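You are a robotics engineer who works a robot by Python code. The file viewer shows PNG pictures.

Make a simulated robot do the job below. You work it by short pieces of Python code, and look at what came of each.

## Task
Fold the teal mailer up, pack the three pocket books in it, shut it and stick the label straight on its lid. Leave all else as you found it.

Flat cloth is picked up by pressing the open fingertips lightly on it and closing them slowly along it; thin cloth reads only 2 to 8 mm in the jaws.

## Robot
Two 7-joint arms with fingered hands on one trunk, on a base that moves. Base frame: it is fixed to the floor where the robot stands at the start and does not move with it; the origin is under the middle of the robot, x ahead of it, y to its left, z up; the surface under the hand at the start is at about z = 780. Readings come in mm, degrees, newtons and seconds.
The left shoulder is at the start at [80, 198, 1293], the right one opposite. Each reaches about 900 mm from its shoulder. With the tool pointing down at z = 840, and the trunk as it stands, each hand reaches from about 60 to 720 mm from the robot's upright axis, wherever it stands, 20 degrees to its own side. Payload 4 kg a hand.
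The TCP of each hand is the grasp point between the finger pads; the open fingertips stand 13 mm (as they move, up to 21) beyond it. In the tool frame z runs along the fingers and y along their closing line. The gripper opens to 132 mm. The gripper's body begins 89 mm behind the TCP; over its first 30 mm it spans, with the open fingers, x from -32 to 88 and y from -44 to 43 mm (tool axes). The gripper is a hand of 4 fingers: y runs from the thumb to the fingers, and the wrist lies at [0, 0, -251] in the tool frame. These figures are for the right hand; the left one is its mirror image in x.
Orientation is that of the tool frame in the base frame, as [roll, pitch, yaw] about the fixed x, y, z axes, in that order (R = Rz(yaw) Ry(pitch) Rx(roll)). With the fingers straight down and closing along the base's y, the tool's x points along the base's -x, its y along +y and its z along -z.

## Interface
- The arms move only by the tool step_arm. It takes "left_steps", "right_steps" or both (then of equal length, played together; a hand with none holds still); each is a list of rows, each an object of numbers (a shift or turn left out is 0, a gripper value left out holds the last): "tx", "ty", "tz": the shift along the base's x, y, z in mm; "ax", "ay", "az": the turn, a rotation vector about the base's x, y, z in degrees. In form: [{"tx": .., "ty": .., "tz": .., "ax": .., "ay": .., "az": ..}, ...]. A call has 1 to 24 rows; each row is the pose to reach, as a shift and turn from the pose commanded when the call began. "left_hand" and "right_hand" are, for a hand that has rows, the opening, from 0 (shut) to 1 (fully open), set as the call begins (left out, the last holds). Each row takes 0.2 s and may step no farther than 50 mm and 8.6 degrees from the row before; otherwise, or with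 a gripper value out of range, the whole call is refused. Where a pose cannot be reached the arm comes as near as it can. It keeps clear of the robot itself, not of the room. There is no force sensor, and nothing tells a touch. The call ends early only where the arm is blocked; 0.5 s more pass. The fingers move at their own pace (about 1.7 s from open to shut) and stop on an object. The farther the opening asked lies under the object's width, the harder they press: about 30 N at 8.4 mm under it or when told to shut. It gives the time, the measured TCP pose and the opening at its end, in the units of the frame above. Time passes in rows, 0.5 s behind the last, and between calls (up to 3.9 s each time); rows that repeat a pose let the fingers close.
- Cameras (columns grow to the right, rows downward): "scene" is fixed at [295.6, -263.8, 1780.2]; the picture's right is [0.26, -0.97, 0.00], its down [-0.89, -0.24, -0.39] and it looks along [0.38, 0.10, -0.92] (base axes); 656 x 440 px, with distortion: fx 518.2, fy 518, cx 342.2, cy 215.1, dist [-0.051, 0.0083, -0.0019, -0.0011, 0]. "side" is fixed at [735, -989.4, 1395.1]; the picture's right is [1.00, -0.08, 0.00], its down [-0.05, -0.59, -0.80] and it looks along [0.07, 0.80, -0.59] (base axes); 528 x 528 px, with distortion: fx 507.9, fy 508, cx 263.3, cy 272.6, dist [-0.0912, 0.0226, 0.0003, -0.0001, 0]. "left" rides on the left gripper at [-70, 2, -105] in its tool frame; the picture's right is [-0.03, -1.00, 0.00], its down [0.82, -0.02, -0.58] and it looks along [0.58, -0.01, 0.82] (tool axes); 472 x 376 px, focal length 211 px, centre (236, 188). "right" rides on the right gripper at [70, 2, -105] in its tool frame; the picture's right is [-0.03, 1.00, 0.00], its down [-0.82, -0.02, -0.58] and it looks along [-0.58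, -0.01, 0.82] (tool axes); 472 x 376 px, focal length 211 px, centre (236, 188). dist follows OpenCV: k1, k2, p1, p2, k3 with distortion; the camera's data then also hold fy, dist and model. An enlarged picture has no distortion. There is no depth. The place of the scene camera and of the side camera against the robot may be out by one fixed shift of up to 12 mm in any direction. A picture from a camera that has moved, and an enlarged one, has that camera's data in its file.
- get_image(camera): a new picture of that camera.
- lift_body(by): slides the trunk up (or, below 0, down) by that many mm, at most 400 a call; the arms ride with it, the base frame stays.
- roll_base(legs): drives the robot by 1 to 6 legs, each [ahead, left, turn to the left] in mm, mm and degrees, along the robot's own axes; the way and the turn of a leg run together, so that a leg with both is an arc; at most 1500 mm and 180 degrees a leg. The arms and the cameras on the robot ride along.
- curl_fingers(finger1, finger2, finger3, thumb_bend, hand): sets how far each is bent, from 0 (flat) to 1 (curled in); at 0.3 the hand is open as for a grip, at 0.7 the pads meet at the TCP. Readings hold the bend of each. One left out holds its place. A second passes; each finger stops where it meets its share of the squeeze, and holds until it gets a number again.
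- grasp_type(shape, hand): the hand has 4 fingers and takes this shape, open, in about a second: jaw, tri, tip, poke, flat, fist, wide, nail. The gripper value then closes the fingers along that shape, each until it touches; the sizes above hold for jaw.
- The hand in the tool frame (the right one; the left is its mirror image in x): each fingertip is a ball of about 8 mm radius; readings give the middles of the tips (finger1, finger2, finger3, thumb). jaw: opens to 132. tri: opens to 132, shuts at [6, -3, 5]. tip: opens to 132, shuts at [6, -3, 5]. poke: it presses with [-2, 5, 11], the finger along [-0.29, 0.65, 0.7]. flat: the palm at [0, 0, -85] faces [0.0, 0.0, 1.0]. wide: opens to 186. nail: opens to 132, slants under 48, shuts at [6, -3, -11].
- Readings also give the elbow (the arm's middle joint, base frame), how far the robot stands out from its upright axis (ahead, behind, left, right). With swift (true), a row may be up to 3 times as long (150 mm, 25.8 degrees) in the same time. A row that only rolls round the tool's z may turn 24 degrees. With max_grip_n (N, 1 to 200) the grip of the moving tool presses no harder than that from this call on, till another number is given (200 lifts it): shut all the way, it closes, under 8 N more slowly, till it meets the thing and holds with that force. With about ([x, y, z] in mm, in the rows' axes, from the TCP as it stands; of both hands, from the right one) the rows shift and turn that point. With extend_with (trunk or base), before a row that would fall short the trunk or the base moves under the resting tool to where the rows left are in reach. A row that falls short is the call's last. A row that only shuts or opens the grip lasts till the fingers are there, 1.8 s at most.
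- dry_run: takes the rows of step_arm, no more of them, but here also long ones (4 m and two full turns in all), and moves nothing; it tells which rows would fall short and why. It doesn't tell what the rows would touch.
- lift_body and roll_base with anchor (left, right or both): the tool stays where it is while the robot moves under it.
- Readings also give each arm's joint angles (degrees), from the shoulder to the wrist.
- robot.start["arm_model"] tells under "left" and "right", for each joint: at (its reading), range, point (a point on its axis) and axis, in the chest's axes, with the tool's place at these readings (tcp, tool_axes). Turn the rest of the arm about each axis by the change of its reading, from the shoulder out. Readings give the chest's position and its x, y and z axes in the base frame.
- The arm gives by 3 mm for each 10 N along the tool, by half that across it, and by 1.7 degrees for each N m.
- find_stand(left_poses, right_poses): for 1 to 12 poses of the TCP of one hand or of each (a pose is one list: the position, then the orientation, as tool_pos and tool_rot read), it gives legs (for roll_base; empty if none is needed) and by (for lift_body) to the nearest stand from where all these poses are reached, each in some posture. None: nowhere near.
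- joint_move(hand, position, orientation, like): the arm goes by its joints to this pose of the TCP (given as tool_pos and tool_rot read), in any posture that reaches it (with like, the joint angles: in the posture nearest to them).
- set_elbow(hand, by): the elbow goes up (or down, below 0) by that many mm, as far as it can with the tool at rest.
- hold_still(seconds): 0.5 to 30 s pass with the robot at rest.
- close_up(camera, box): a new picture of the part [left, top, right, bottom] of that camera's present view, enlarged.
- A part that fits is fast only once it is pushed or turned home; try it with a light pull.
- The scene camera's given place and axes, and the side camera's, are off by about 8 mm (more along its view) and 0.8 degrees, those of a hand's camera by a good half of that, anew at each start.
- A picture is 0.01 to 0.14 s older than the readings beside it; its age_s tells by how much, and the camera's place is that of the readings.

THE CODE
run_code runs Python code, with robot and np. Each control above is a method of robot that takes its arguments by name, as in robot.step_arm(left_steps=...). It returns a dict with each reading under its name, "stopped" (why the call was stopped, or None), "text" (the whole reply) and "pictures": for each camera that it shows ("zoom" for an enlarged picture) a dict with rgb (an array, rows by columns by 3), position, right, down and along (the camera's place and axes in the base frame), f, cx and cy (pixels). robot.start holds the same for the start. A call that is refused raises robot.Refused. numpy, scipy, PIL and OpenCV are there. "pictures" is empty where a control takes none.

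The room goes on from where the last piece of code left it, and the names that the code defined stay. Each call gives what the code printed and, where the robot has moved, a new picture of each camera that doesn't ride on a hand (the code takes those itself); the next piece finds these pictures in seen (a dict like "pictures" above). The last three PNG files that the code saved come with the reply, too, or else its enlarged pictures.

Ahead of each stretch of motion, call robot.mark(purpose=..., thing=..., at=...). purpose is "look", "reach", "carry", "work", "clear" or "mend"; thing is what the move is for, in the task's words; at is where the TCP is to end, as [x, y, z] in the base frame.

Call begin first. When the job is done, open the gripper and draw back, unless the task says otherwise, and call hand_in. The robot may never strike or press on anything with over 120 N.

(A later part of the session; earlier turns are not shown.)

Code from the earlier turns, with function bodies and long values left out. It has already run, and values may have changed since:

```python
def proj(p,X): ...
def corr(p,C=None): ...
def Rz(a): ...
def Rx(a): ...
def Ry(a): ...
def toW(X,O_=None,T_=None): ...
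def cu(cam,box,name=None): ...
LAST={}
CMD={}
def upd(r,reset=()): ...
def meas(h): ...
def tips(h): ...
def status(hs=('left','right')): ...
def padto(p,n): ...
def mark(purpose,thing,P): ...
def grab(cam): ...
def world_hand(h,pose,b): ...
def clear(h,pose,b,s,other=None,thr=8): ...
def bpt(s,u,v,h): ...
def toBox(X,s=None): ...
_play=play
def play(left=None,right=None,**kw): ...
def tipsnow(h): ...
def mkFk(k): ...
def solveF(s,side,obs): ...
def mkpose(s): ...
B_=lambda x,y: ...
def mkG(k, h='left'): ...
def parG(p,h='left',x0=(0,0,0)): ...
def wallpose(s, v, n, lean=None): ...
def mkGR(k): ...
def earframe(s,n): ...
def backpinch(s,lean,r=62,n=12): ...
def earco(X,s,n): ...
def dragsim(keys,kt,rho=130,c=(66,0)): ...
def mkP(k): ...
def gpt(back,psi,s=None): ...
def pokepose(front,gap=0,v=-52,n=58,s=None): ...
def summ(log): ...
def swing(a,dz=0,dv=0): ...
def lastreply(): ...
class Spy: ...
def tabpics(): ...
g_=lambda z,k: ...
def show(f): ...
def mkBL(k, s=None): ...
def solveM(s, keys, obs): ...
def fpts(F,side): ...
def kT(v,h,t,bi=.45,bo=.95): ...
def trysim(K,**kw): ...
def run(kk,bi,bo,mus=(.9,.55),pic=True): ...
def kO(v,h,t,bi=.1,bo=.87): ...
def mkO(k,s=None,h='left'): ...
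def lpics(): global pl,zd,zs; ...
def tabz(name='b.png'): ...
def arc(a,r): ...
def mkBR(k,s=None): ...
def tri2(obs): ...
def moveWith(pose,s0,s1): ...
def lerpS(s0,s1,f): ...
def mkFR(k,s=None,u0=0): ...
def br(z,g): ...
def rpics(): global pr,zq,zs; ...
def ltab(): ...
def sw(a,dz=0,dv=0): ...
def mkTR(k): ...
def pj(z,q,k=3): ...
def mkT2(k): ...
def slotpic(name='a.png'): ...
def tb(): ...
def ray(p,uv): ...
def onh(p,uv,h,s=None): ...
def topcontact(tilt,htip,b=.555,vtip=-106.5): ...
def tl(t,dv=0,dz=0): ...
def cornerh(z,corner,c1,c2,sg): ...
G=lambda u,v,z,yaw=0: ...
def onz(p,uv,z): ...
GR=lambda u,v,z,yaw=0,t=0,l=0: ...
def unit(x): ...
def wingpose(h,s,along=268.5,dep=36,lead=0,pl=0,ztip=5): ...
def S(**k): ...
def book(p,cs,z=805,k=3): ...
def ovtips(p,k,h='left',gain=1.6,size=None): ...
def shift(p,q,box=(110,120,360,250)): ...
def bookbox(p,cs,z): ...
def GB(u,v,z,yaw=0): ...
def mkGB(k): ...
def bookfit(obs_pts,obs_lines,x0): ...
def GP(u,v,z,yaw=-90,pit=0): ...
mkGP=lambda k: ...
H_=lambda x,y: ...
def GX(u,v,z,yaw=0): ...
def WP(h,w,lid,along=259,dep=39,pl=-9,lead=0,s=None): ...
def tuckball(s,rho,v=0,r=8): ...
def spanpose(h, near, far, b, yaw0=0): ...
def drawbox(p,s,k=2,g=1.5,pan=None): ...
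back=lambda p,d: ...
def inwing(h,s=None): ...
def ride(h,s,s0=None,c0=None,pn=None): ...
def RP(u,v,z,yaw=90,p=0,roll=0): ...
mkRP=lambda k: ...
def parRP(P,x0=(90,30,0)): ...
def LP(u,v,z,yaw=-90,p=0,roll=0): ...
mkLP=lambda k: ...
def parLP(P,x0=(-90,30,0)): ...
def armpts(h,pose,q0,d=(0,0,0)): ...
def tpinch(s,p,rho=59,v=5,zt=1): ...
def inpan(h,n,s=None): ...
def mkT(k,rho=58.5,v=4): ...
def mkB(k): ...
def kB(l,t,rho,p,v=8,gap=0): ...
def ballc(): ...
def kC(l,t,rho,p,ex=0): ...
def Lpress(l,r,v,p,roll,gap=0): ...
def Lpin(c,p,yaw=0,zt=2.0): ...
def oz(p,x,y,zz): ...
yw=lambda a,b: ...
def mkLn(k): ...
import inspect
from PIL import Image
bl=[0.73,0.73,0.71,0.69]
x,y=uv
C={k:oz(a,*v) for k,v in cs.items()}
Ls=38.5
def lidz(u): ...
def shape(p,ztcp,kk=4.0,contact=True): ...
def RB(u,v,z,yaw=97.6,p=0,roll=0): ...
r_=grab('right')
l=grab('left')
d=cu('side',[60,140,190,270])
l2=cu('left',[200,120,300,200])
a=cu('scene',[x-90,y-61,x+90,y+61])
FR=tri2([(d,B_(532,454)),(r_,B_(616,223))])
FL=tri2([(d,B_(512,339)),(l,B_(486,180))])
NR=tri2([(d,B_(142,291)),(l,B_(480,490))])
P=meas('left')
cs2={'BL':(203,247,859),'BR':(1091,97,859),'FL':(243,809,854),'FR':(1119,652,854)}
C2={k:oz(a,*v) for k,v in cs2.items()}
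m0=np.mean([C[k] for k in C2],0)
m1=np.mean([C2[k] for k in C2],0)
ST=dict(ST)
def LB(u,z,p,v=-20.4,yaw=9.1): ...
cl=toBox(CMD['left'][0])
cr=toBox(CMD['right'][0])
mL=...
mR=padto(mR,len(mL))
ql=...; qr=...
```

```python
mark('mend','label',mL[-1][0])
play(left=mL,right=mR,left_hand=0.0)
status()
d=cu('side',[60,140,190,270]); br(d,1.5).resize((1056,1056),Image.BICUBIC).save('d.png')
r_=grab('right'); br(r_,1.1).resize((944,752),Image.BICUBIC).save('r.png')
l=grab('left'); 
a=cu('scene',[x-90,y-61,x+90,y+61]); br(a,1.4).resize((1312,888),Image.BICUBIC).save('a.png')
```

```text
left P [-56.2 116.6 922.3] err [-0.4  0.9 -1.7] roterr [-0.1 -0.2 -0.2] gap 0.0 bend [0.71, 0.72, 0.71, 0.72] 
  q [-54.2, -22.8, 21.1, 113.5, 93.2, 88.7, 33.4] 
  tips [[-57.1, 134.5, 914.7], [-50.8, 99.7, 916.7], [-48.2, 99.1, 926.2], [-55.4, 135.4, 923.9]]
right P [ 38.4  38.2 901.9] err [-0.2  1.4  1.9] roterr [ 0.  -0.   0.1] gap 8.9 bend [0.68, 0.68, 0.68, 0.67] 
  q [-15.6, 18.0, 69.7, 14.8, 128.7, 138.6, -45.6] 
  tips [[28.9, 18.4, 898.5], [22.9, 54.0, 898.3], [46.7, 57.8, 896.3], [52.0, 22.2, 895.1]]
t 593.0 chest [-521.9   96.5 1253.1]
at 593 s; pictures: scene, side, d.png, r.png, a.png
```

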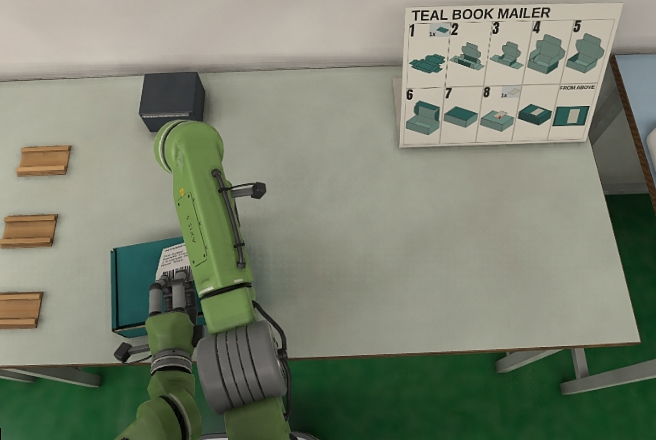

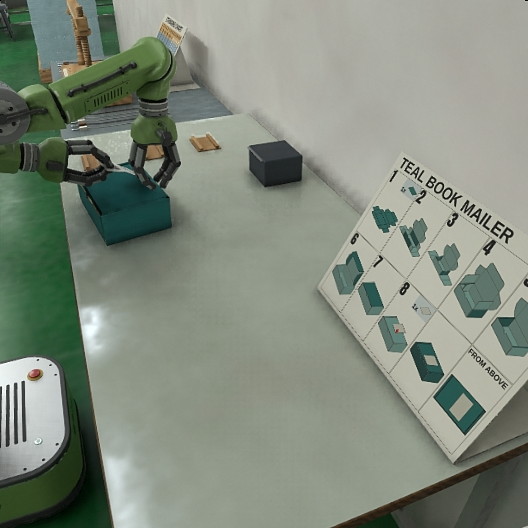

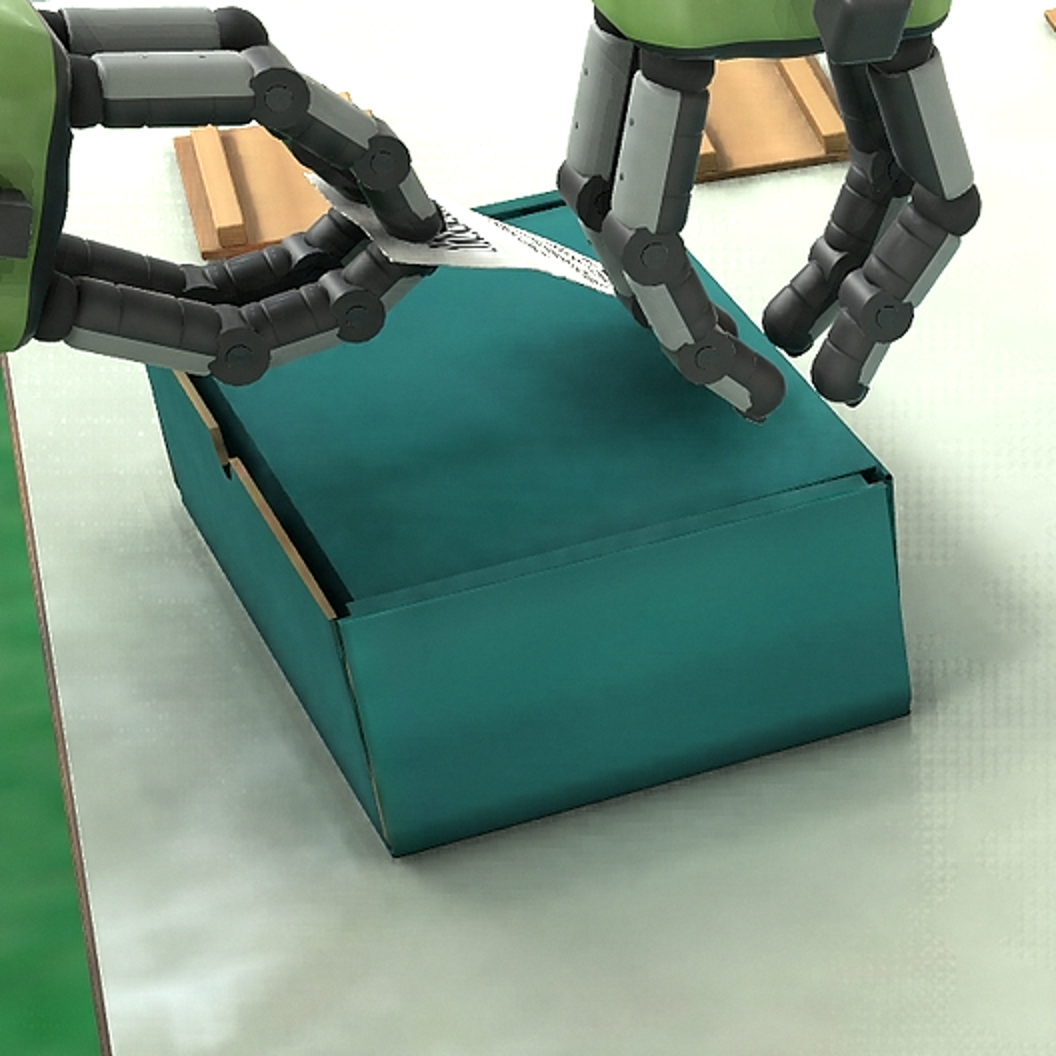

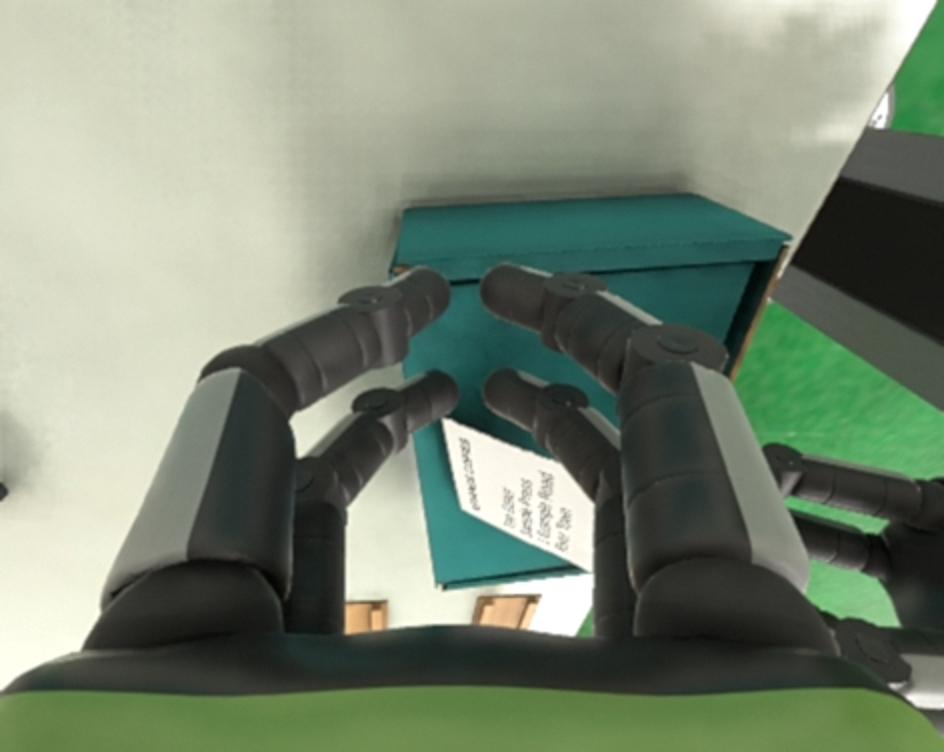

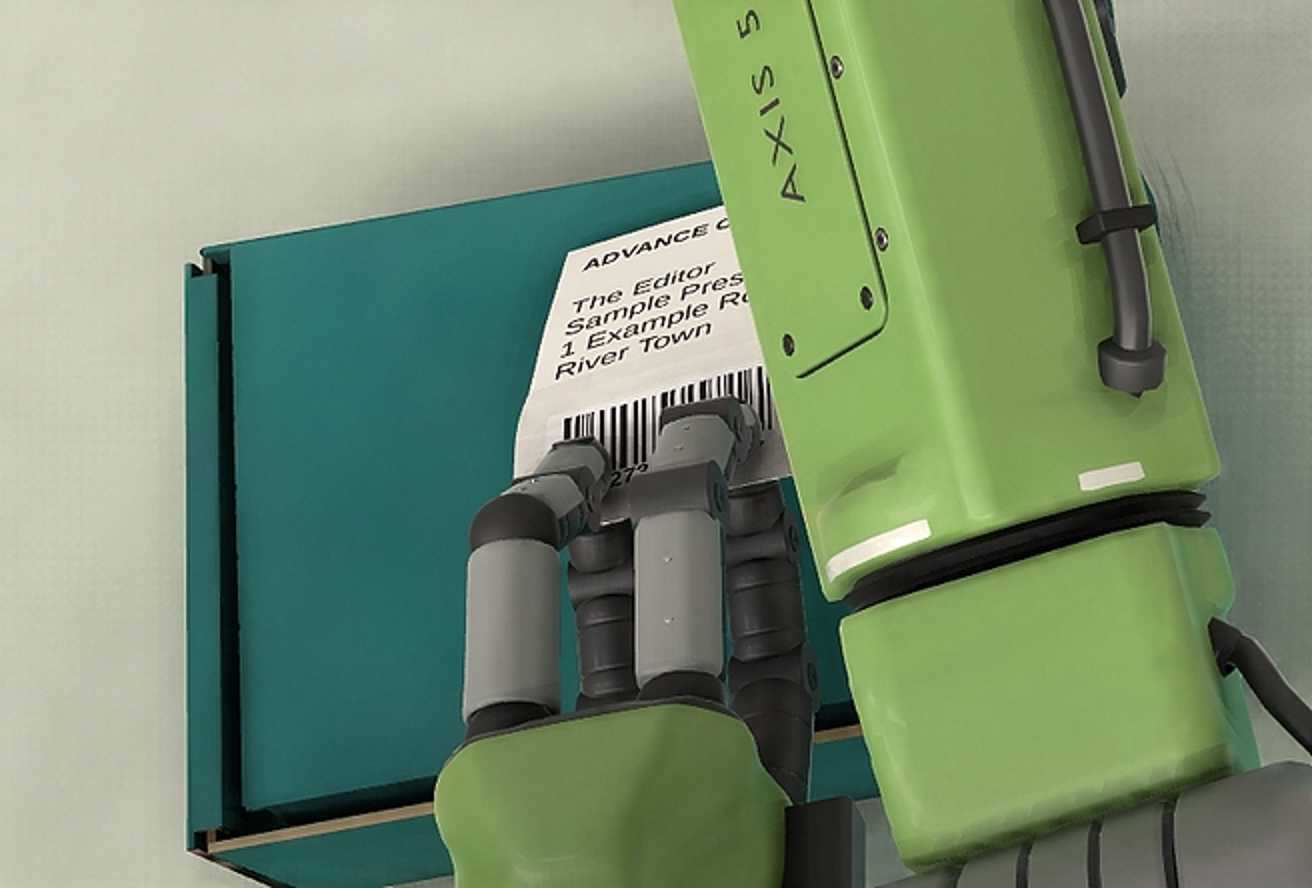

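```python
r2=cu('right',[200,190,320,286]); br(r2,1.0).resize((944,752),Image.BICUBIC).save('r2.png')
l2=cu('left',[170,60,330,270]); print(l2['rgb'].shape); br(l2,1.2).resize((l2['rgb'].shape[1]*2,l2['rgb'].shape[0]*2),Image.BICUBIC).save('l2.png')
d2=cu('side',[85,150,155,220]); br(d2,1.2).resize((1056,1056),Image.BICUBIC).save('d2.png')
FL=tri2([(a,B_(567,253)),(r_,B_(461,509))]); print(FL,toBox(FL[0]))
P=meas('left')
print([((np.array(t)-P[0])@P[1]).round(1) for t in tips('left')])
```

```text
(376, 472, 3)
(array([ 24.12, 167.68, 864.44]), array([-0.1, -0.1,  0.3, -0.2])) [58.56 19.53 81.44]
[array([-17.9,   6.5,   4.3]), array([17.5,  4.4,  4.5]), array([18.5, -5.4,  3.6]), array([-18.5,  -2.8,   2.9])]
at 593 s; pictures: r2.png, l2.png, d2.png
```

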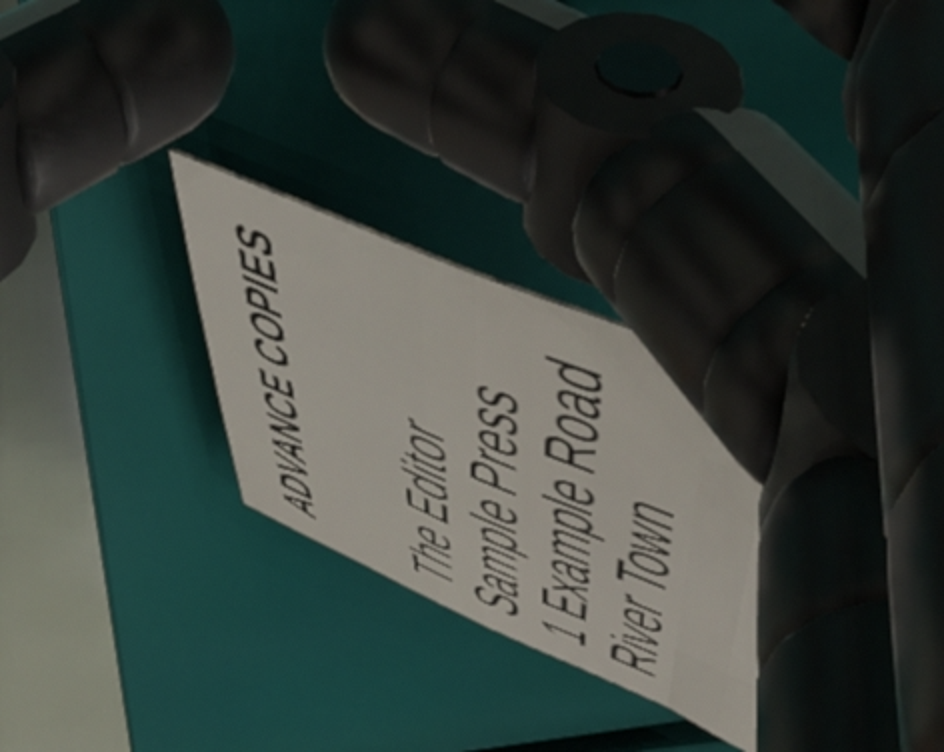

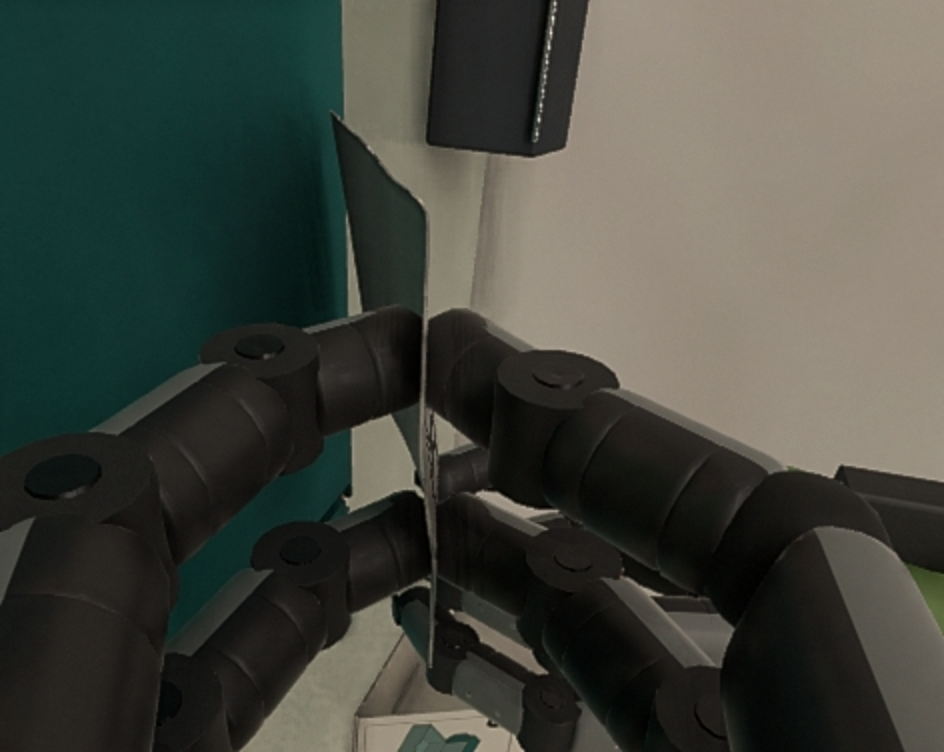

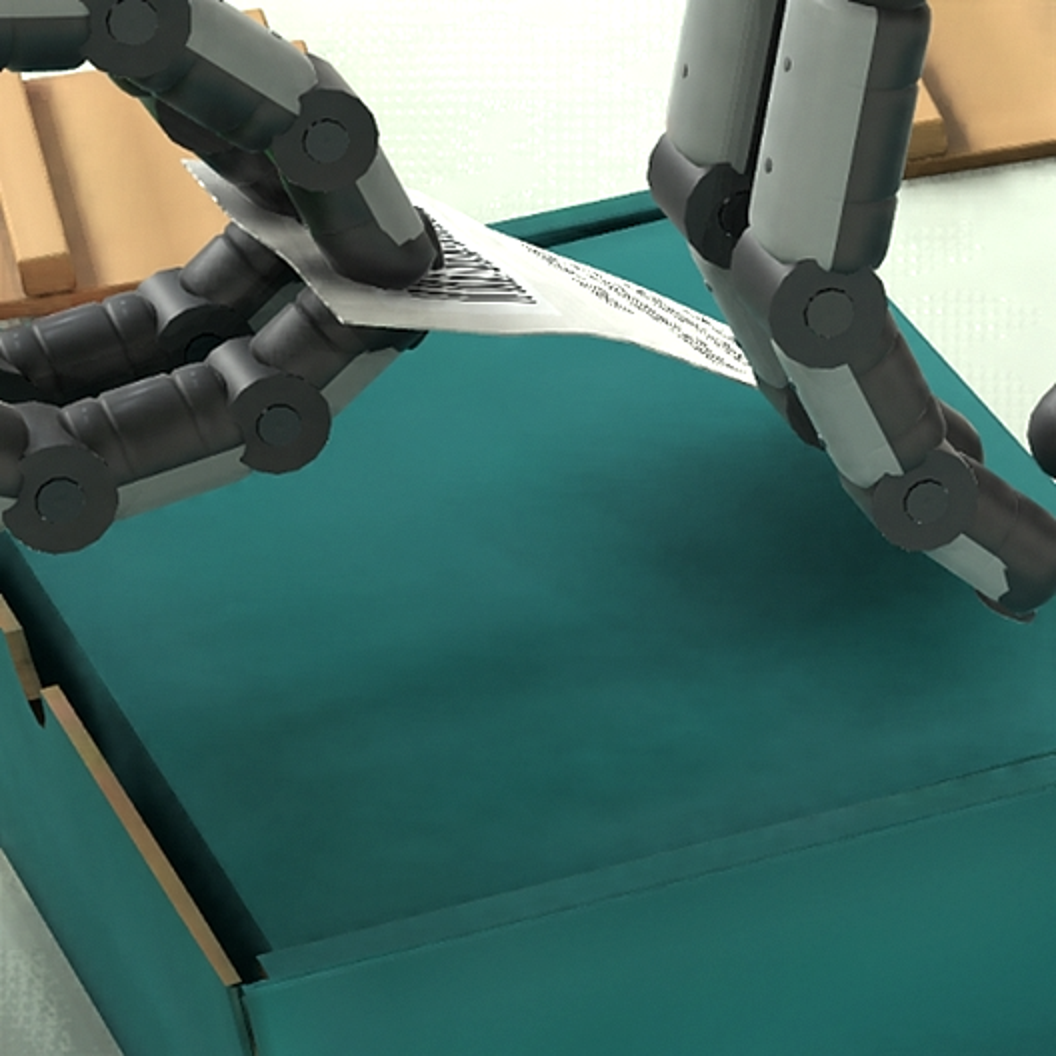

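```python
from scipy.optimize import least_squares
def labpts(x):
    # x: near-edge middle (box frame u,v,z), yaw, pitch down, roll, hinge1, hinge2
    R=Rz(ST['yaw']+x[3])@Ry(x[4])@Rx(x[5]); T_=bpt(ST,x[0],x[1],0); p=np.array([T_[0],T_[1],x[2]]); o={}
    for n,h in (('N',0),('1',x[6]),('2',x[7]),('F',None)):
        o[n+'L']=p+R@[0,38.35,0]; o[n+'R']=p+R@[0,-38.35,0]
        if h is None: break
        R=R@Ry(h); p=p+R@[Ls,0,0]
    return o
def fitlab(obs,lines=(),x0=(-37,-20,928,0,20,0,15,5)):
    def f(x):
        o=labpts(x); r=[proj(corr(p),toW(o[k]))-np.array(B_(*uv)) for p,k,uv in obs]
        r=[ri*np.linalg.norm(toW(o[k])-p['position'])/p['f'] for ri,(p,k,uv) in zip(r,obs)]
        for p,k1,k2,uv in lines:
            A_=proj(corr(p),toW(o[k1])); B2=proj(corr(p),toW(o[k2])); n=unit(B2-A_); q=np.array(B_(*uv))-A_
            r.append([(n[0]*q[1]-n[1]*q[0])*np.linalg.norm(toW(o[k1])-p['position'])/p['f']])
        return np.concatenate(r)
    s=least_squares(f,np.array(x0,float)); print(s.x.round(1),s.fun.round(1)); o=labpts(s.x)
    for k in o: print(k,toBox(o[k]).round(1))
    return s.x
xl=fitlab([(a,'FL',(567,253)),(r2,'FR',(170,150)),(r2,'FL',(244,503)),(d2,'NR',(341,322)),(d2,'NL',(182,160)),(l2,'FL',(332,111)),(l2,'NR',(430,668))],
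          [(a,'FL','FR',(722,204)),(a,'1L','NL',(515,460)),(a,'NL','NR',(790,478)),(a,'NL','NR',(615,522)),(d2,'NR','1R',(520,335)),(d2,'1R','2R',(700,366)),(a,'2L','1L',(530,392))])
```

```text
[-36.5 -21.1 924.5   2.3  18.1  -4.1  11.4  14.6] [ 0.3 -0.4  0.8 -2.3 -0.5 -0.2 -0.1 -0.1 -0.5  2.9  3.  -2.5  2.9 -0.4 -2.1  1.2  0.3 -0.1  0.2 -0.5 -1.2]
NL [-38.9  17.1 138.9]
NR [-34.2 -59.3 144.1]
1L [ -2.3  18.5 126.9]
1R [  2.4 -57.9 132.1]
2L [ 31.2  19.3 108. ]
2R [ 35.9 -57.1 113.2]
FL [58.9 19.2 81.3]
FR [ 63.6 -57.2  86.5]
at 593 s; pictures: none, as the robot has not moved
```

```python
R70=LB(0,0,70)[1]
Rcor=Rz(ST['yaw'])@Rz(-3.3)@Rx(3.5)@Rz(-ST['yaw'])
dRt=R70.T@Rcor@R70
def LC(u,z,p,v=-20.8,yaw=9.1):
    P=LB(u,z,p,v,yaw); return (P[0],P[1]@dRt)
lay=[LC(-29.5,920,70),LC(-31.5,913,69),LC(-34.8,906.5,67),LC(-37.4,901,65),LC(-39.4,895,61),LC(-40.8,890,57),LC(-41,886.3,53)]
print([clear('left',P,bl,ST,other=(meas('right'),[.68]*4),thr=9) for P in lay[-3:]])
mark('mend','label',lay[-1][0])
play(left=lay)
status()
d=cu('side',[60,140,190,270]); br(d,1.5).resize((1056,1056),Image.BICUBIC).save('d.png')
r_=cu('right',[180,150,360,294]); br(r_,1.1).resize((944,752),Image.BICUBIC).save('r.png')
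a=cu('scene',[x-90,y-61,x+90,y+61]); br(a,1.4).resize((1312,888),Image.BICUBIC).save('a.png')
```

```text
[[], [('front', 'f1_1', 7.0)], [('front', 'f1_1', 5.9), ('lid', 'f1_1', 7.0)]]
left P [-68.8 114.7 885.7] err [-0.3  1.3 -0.6] roterr [-0.1 -0.1 -0.1] gap 0.0 bend [0.71, 0.72, 0.71, 0.72] 
  q [-49.4, -23.5, 26.1, 113.9, 107.5, 98.8, 15.5] 
  tips [[-70.8, 132.8, 878.6], [-66.4, 97.6, 878.8], [-61.2, 96.8, 887.1], [-66.4, 133.5, 886.9]]
right P [ 38.6  38.2 901.8] err [0.  1.3 1.8] roterr [ 0.  -0.   0.1] gap 8.9 bend [0.68, 0.68, 0.68, 0.67] 
  q [-15.6, 18.0, 69.7, 14.8, 128.7, 138.6, -45.5] 
  tips [[29.1, 18.3, 898.4], [23.1, 54.0, 898.2], [46.9, 57.7, 896.2], [52.2, 22.1, 895.0]]
t 594.8 chest [-521.8   96.4 1253.1]
at 595 s; pictures: scene, side, d.png, r.png, a.png
```

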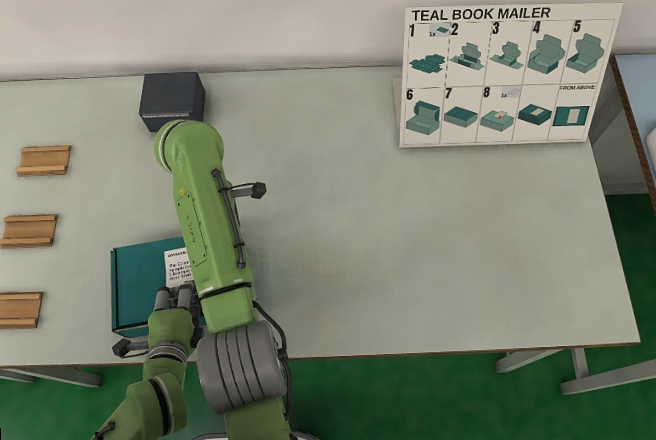

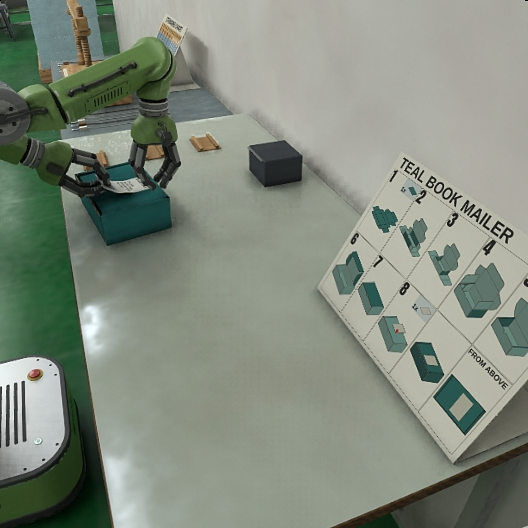

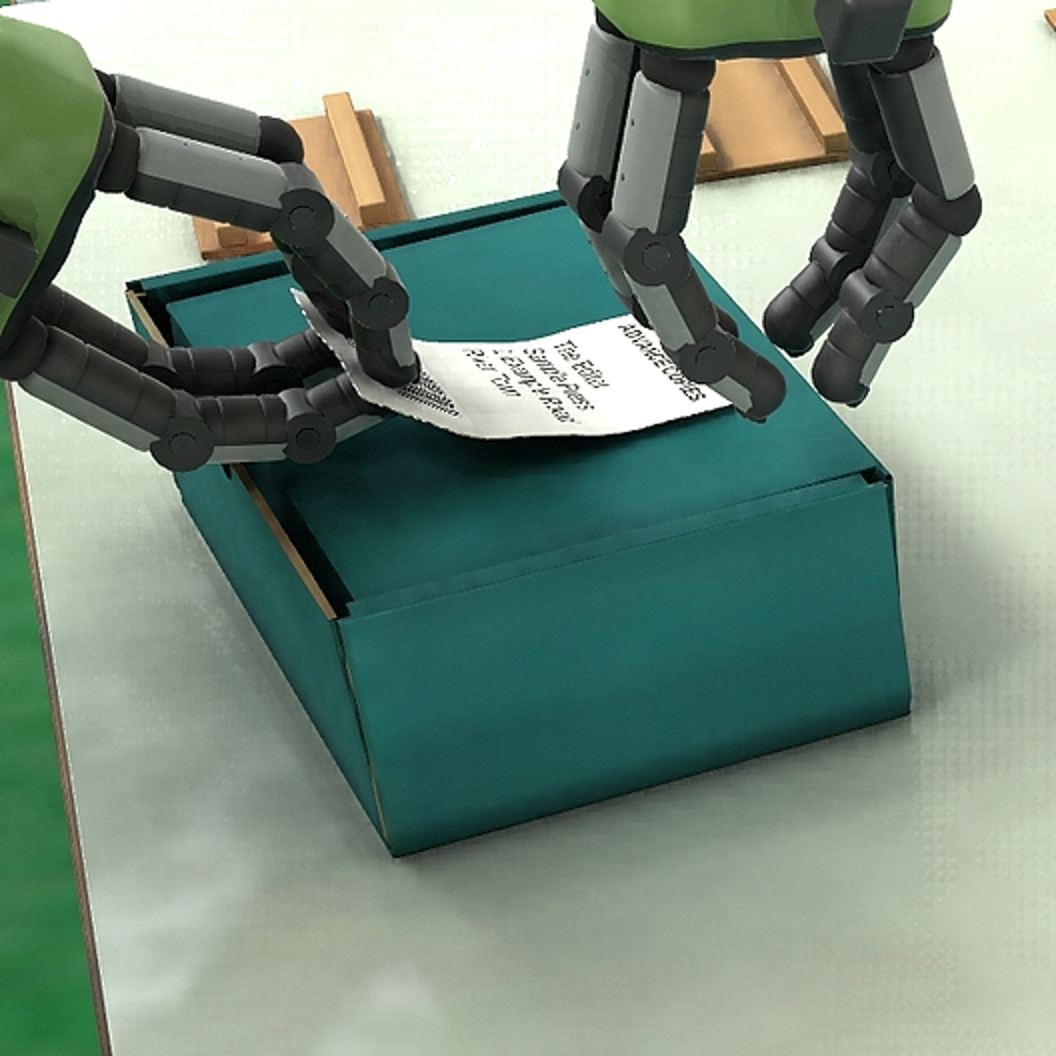

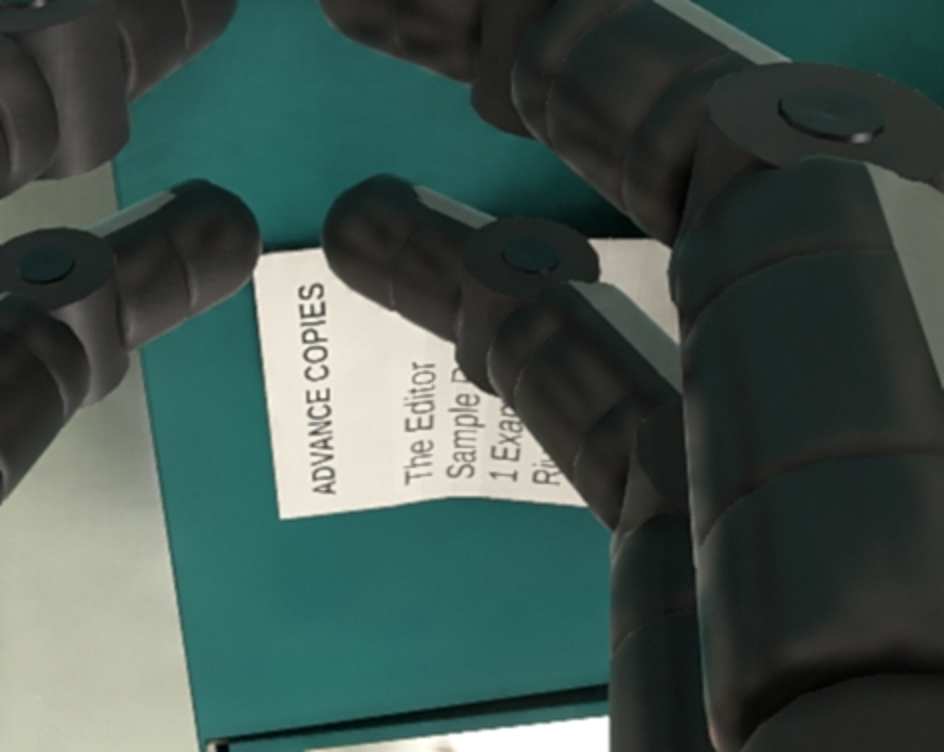

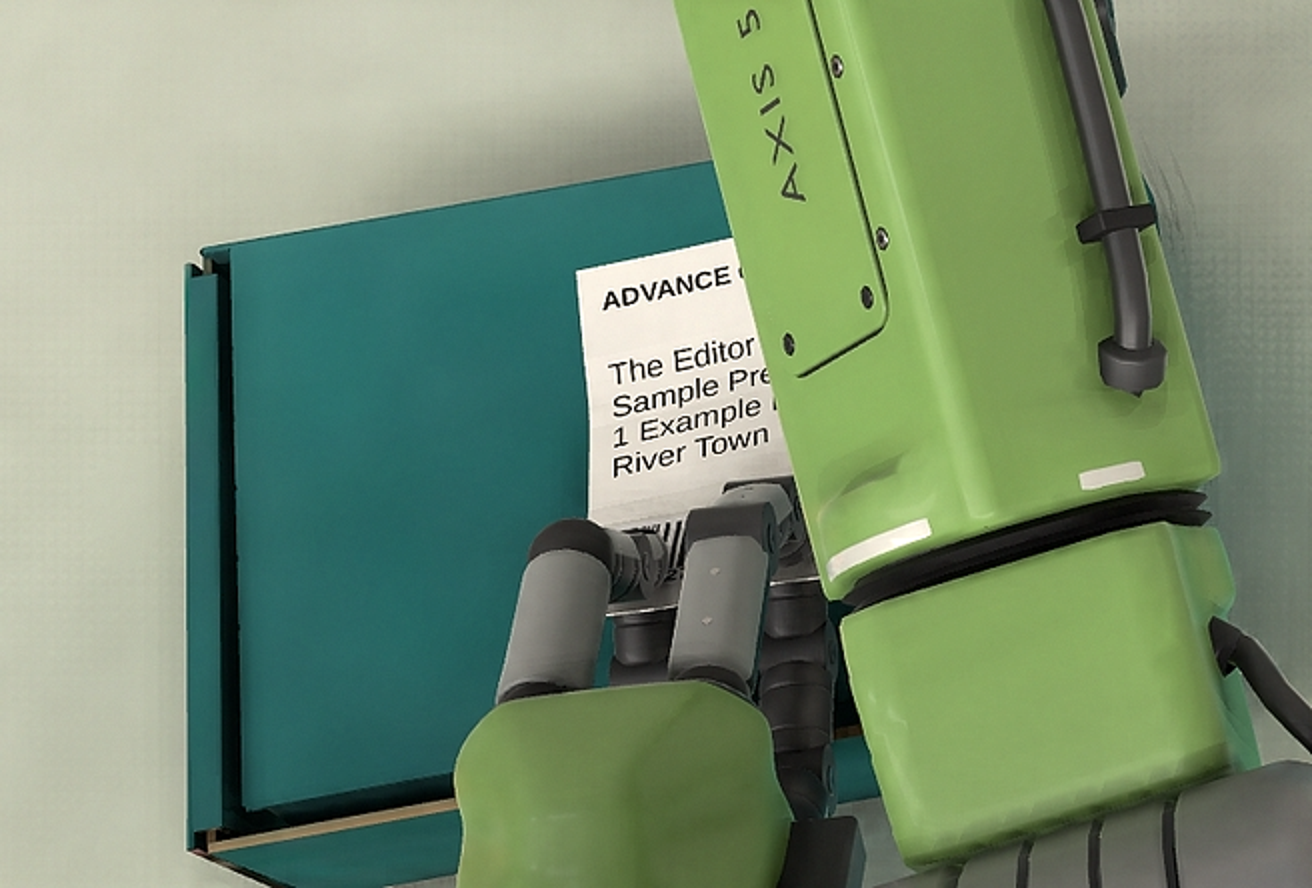

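```python
def edge(p,q1,q2,z,name):
    A=oz(p,*q1,z); Bq=oz(p,*q2,z); dd=Bq-A
    print(name,toBox(A).round(1),toBox(Bq).round(1),np.linalg.norm(dd).round(1),np.degrees(np.arctan2(-dd[0],dd[1])).round(2))
def fitedge(p,q1,q2,z,name,w=6):
    # subpixel edge between two rough points (2x px)
    from scipy.ndimage import map_coordinates
    g=p['rgb'].astype(float).mean(2); A=np.array(q1)/2.-0.25; Bq=np.array(q2)/2.-0.25; t=unit(Bq-A); n=np.array([-t[1],t[0]]); pts=[]
    for s_ in np.linspace(0.08,0.92,40):
        c=A+(Bq-A)*s_; o=np.linspace(-w/2,w/2,41); v=map_coordinates(g,[(c[1]+o*n[1]),(c[0]+o*n[0])],order=1); dv=np.abs(np.gradient(v)); dv=np.where(dv>0.4*dv.max(),dv,0)**2
        pts.append(c+n*(o@dv/dv.sum()))
    W_=np.array([onz(p,q,z) for q in pts])[:,:2]; c=W_.mean(0); U,S_,Vt=np.linalg.svd(W_-c); dd=Vt[0]*np.sign(Vt[0]@(W_[-1]-W_[0]))
    print(name,'dir',np.degrees(np.arctan2(dd[1],dd[0])).round(2),'mid',toBox([c[0],c[1],z]).round(1),'rms',(S_[1]/np.sqrt(40)).round(2))
edge(a,(733,238),(577,270),858.5,'scene label'); edge(a,(710,162),(203,247),859,'scene lid')
edge(r_,(253,256),(280,519),858.5,'right label'); edge(r_,(140,350),(198,750),859,'right lid')
fitedge(a,(733,238),(577,270),858.5,'scene far'); fitedge(a,(710,162),(240,241),859,'scene lid'); fitedge(a,(590,400),(577,270),858,'scene left')
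fitedge(r_,(253,256),(280,519),858.5,'right far'); fitedge(r_,(140,350),(198,750),859,'right lid'); fitedge(r_,(440,499),(280,519),858,'right left')
```

```text
scene label [ 57.2 -22.4  75.5] [55.7 18.9 75.5] 41.3 10.36
scene lid [ 79.8 -17.7  76. ] [ 80.2 116.4  76. ] 134.1 8.15
right label [ 58.  -56.3  75.5] [55.4 19.  75.5] 75.3 10.26
right lid [ 80.3 -36.2  76. ] [ 80.5 112.8  76. ] 149.0 8.24
scene far dir 100.89 mid [56.6 -1.6 75.5] rms 0.1
scene lid dir 98.37 mid [80.3 44.8 76. ] rms 0.13
scene left dir 10.71 mid [37.6 18.8 75. ] rms 0.09
right far dir 100.48 mid [ 57.2 -21.7  75.5] rms 0.04
right lid dir 98.42 mid [80.6 28.2 76. ] rms 0.05
right left dir 11.08 mid [37.6 18.8 75. ] rms 0.15
at 595 s; pictures: none, as the robot has not moved
```

```python
def rotabout(P,c,deg,sh_=(0,0,0)):
    R=Rz(deg); return (c+R@(P[0]-c)+np.array(sh_,float),R@P[1])
cc=bpt(ST,0,-21.6,75); P0_=CMD['left']
fixL=[rotabout(P0_,cc,-1.15,(0.3,0,0.3)),rotabout(P0_,cc,-2.3,(0.6,0,0.5))]
cr=toBox(CMD['right'][0])
inR=[RB(52,-88,900,98.3,-6.5),RB(47,-58,898,98.3,-7),RB(42,-33,892,98.3,-7.5),RB(40,-22.5,885,98.3,-7.5)]
print([clear('right',P,[.68]*4,ST,other=(fixL[-1],bl),thr=-10) for P in inR])
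mark('mend','label',inR[-1][0])
play(left=fixL,right=inR)
status()
print([toBox(t).round(1) for t in np.array(tips('right'))])
d=cu('side',[60,140,190,270]); br(d,1.5).resize((1056,1056),Image.BICUBIC).save('d.png')
r_=cu('right',[120,70,380,277]); br(r_,1.1).resize((944,752),Image.BICUBIC).save('r.png')
```

```text
[[], [], [], [('other:f3_1', 'f1_1', -13.2)]]
left P [-70.1 114.4 885.7] err [-1.9 -0.6 -1.1] roterr [-0.2  0.1 -0. ] gap 0.0 bend [0.71, 0.72, 0.71, 0.72] 
  q [-48.2, -24.7, 25.9, 115.3, 110.6, 96.3, 14.2] 
  tips [[-71.4, 132.5, 878.6], [-68.4, 97.2, 878.8], [-63.1, 96.1, 887.1], [-66.9, 133.0, 886.9]]
right P [ 11.6 124.8 888. ] err [-0.3  1.4  3. ] roterr [-0.3 -0.2  0.1] gap 8.9 bend [0.68, 0.68, 0.68, 0.67] 
  q [-25.1, 20.7, 62.9, 18.0, 130.1, 138.5, -35.5] 
  tips [[2.0, 104.9, 884.9], [-4.1, 140.5, 884.7], [19.7, 144.3, 882.1], [25.0, 108.7, 881.0]]
t 596.1 chest [-521.8   96.9 1253.1]
[array([ 27.6, -39.4, 101.9]), array([ 26.7,  -3.3, 101.7]), array([50.8, -3. , 99.1]), array([ 50.9, -39. ,  98. ])]
at 596 s; pictures: scene, side, d.png, r.png
```

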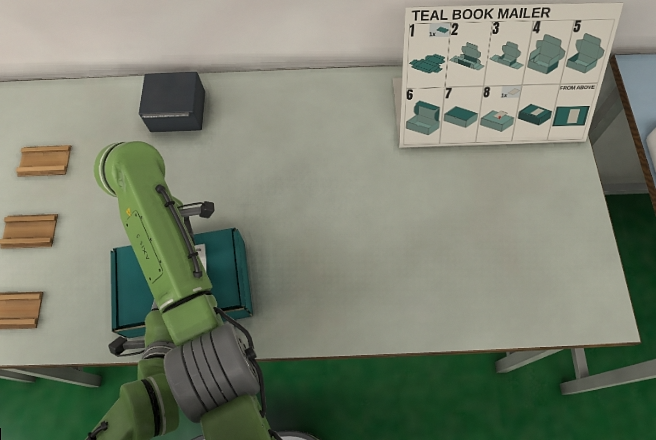

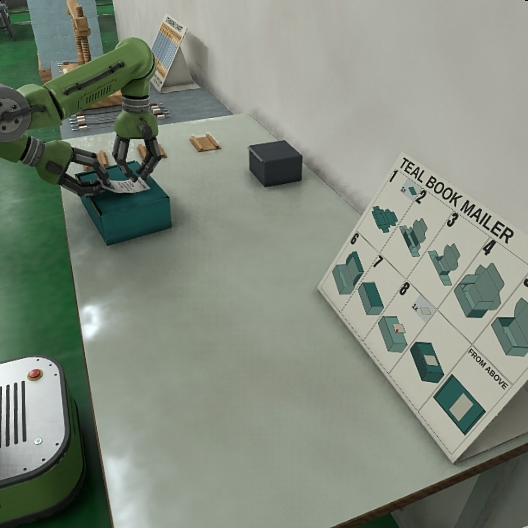

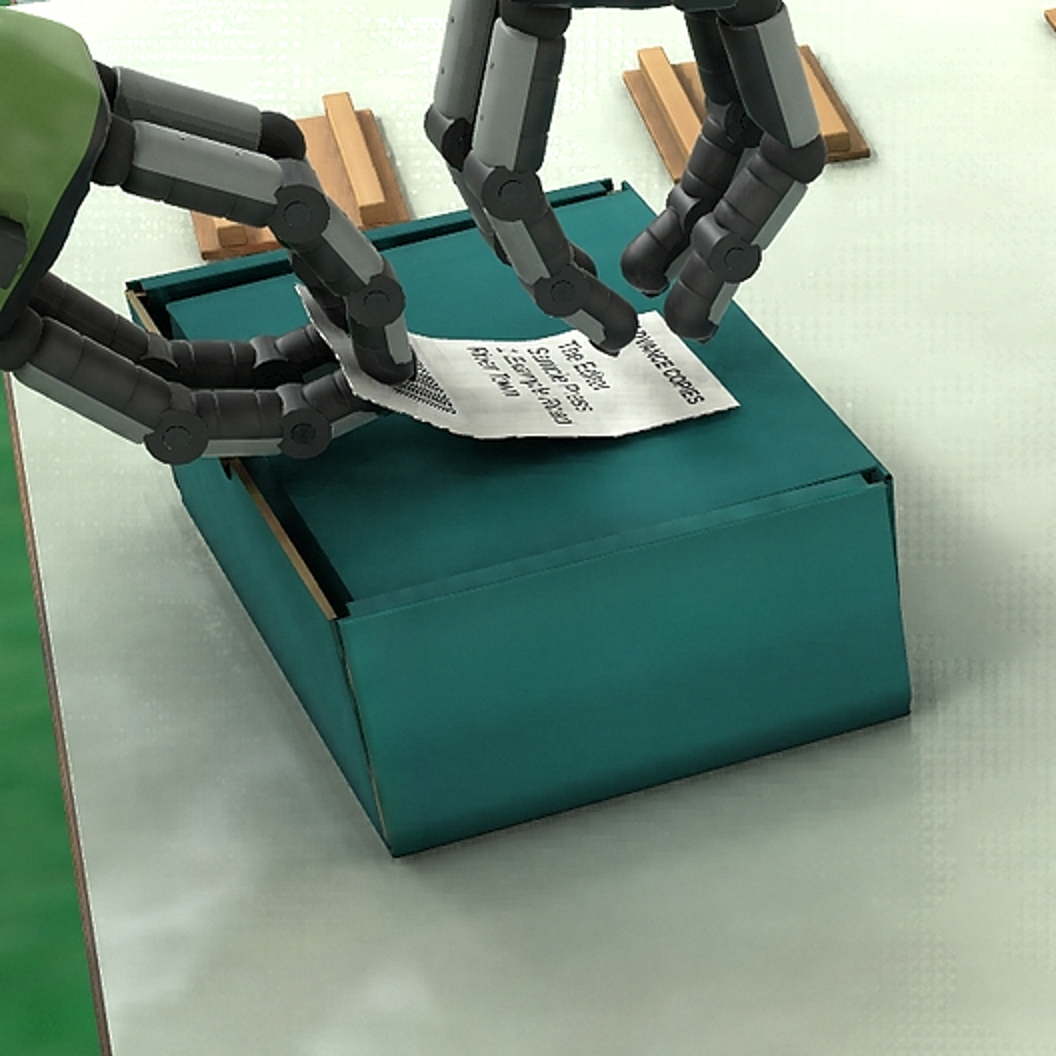

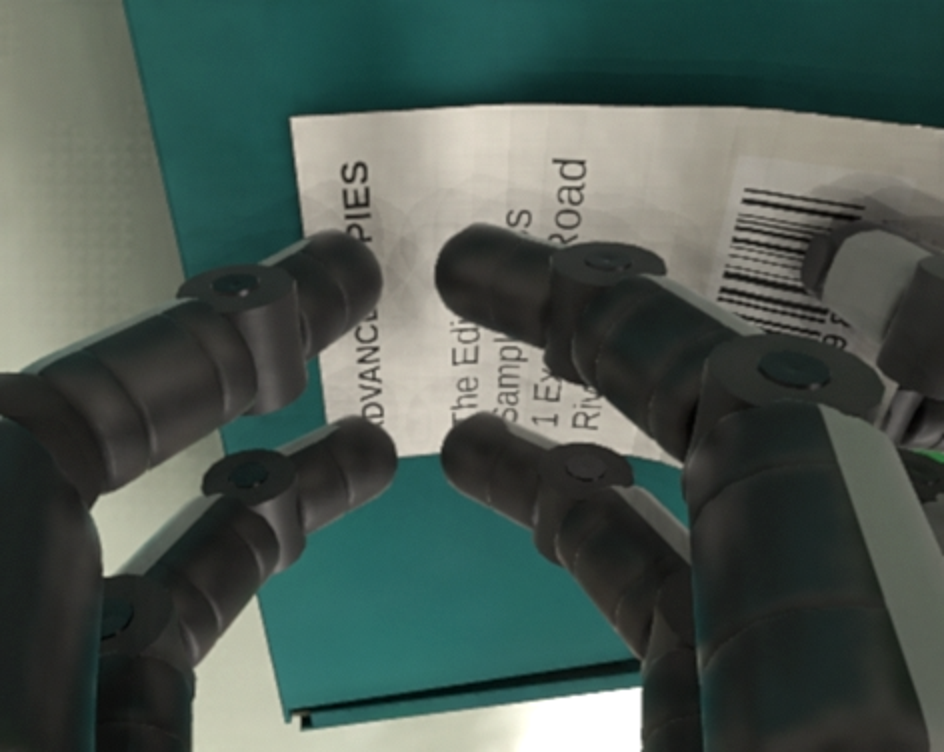

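```python
edge(r_,(290,116),(327,425),858.5,'right label'); edge(r_,(123,0),(285,712),859,'right lid')
fitedge(r_,(290,116),(304,232),858.5,'right far'); fitedge(r_,(123,0),(184,270),859,'right lid'); fitedge(r_,(480,105),(290,116),858,'right edge')
```

```text
right label [ 56.  -59.2  75.5] [55.9  6.3 75.5] 65.5 8.44
right lid [ 79.3 -77.6  76. ] [ 78.1 109.6  76. ] 187.2 8.66
right far dir 98.51 mid [ 56.2 -49.3  75.5] rms 0.04
right lid dir 98.42 mid [ 79.5 -57.   76. ] rms 0.06
right edge dir 8.56 mid [ 39.7 -59.1  75. ] rms 0.05
at 596 s; pictures: none, as the robot has not moved
```

```python
pr=[RB(39.2,-22.5,879,98.3,-7),RB(38.7,-22.5,874,98.3,-6.3),RB(38.5,-22.5,869.5,98.3,-6)]
mark('work','label',pr[-1][0])
play(right=pr)
status(['right'])
mark('clear','label',CMD['left'][0])
r=robot.curl_fingers(hand='left',finger1=0.69,finger2=0.69,finger3=0.61,thumb_bend=0.61); upd(r)
status()
P=meas('left'); print([((np.array(t)-P[0])@P[1]).round(1) for t in tips('left')])
d=cu('side',[60,140,190,270]); br(d,1.5).resize((1056,1056),Image.BICUBIC).save('d.png')
r_=cu('right',[120,70,380,277]); br(r_,1.1).resize((944,752),Image.BICUBIC).save('r.png')
l=cu('left',[130,70,350,245]); br(l,1.2).resize((944,752),Image.BICUBIC).save('l.png')
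```

```text
right P [  9.9 123.4 872.9] err [-0.5  0.2  3.4] roterr [-0.2 -0.1  0.1] gap 9.0 bend [0.68, 0.68, 0.68, 0.67] 
  q [-25.3, 18.2, 61.9, 21.1, 131.4, 135.9, -33.6] 
  tips [[0.4, 103.6, 869.5], [-5.7, 139.2, 869.2], [18.2, 142.9, 867.3], [23.5, 107.3, 866.2]]
t 597.0 chest [-522.2   96.8 1253.2]
left P [-70.4 114.6 885.8] err [-2.3 -0.4 -1. ] roterr [-0.2  0.1 -0. ] gap 10.6 bend [0.72, 0.7, 0.61, 0.61] 
  q [-48.1, -24.7, 25.9, 115.3, 110.6, 96.3, 14.2] 
  tips [[-70.7, 133.1, 880.2], [-69.4, 96.8, 876.4], [-51.6, 96.9, 899.1], [-54.7, 133.0, 900.2]]
right P [ 10.  123.8 873.4] err [-0.3  0.6  3.9] roterr [-0.1 -0.2  0.1] gap 7.3 bend [0.68, 0.68, 0.68, 0.68] 
  q [-25.4, 18.2, 62.0, 21.1, 131.4, 135.9, -33.6] 
  tips [[0.5, 104.0, 870.0], [-5.5, 139.6, 869.7], [18.3, 143.3, 867.8], [22.8, 108.0, 867.6]]
t 598.2 chest [-523.2   97.3 1252.8]
[array([-18.3,   4.7,   4.2]), array([18.2,  6.8,  5.4]), array([ 18., -22.,   6.]), array([-18.2, -20.9,   5. ])]
at 599 s; pictures: scene, side, d.png, r.png, l.png
```

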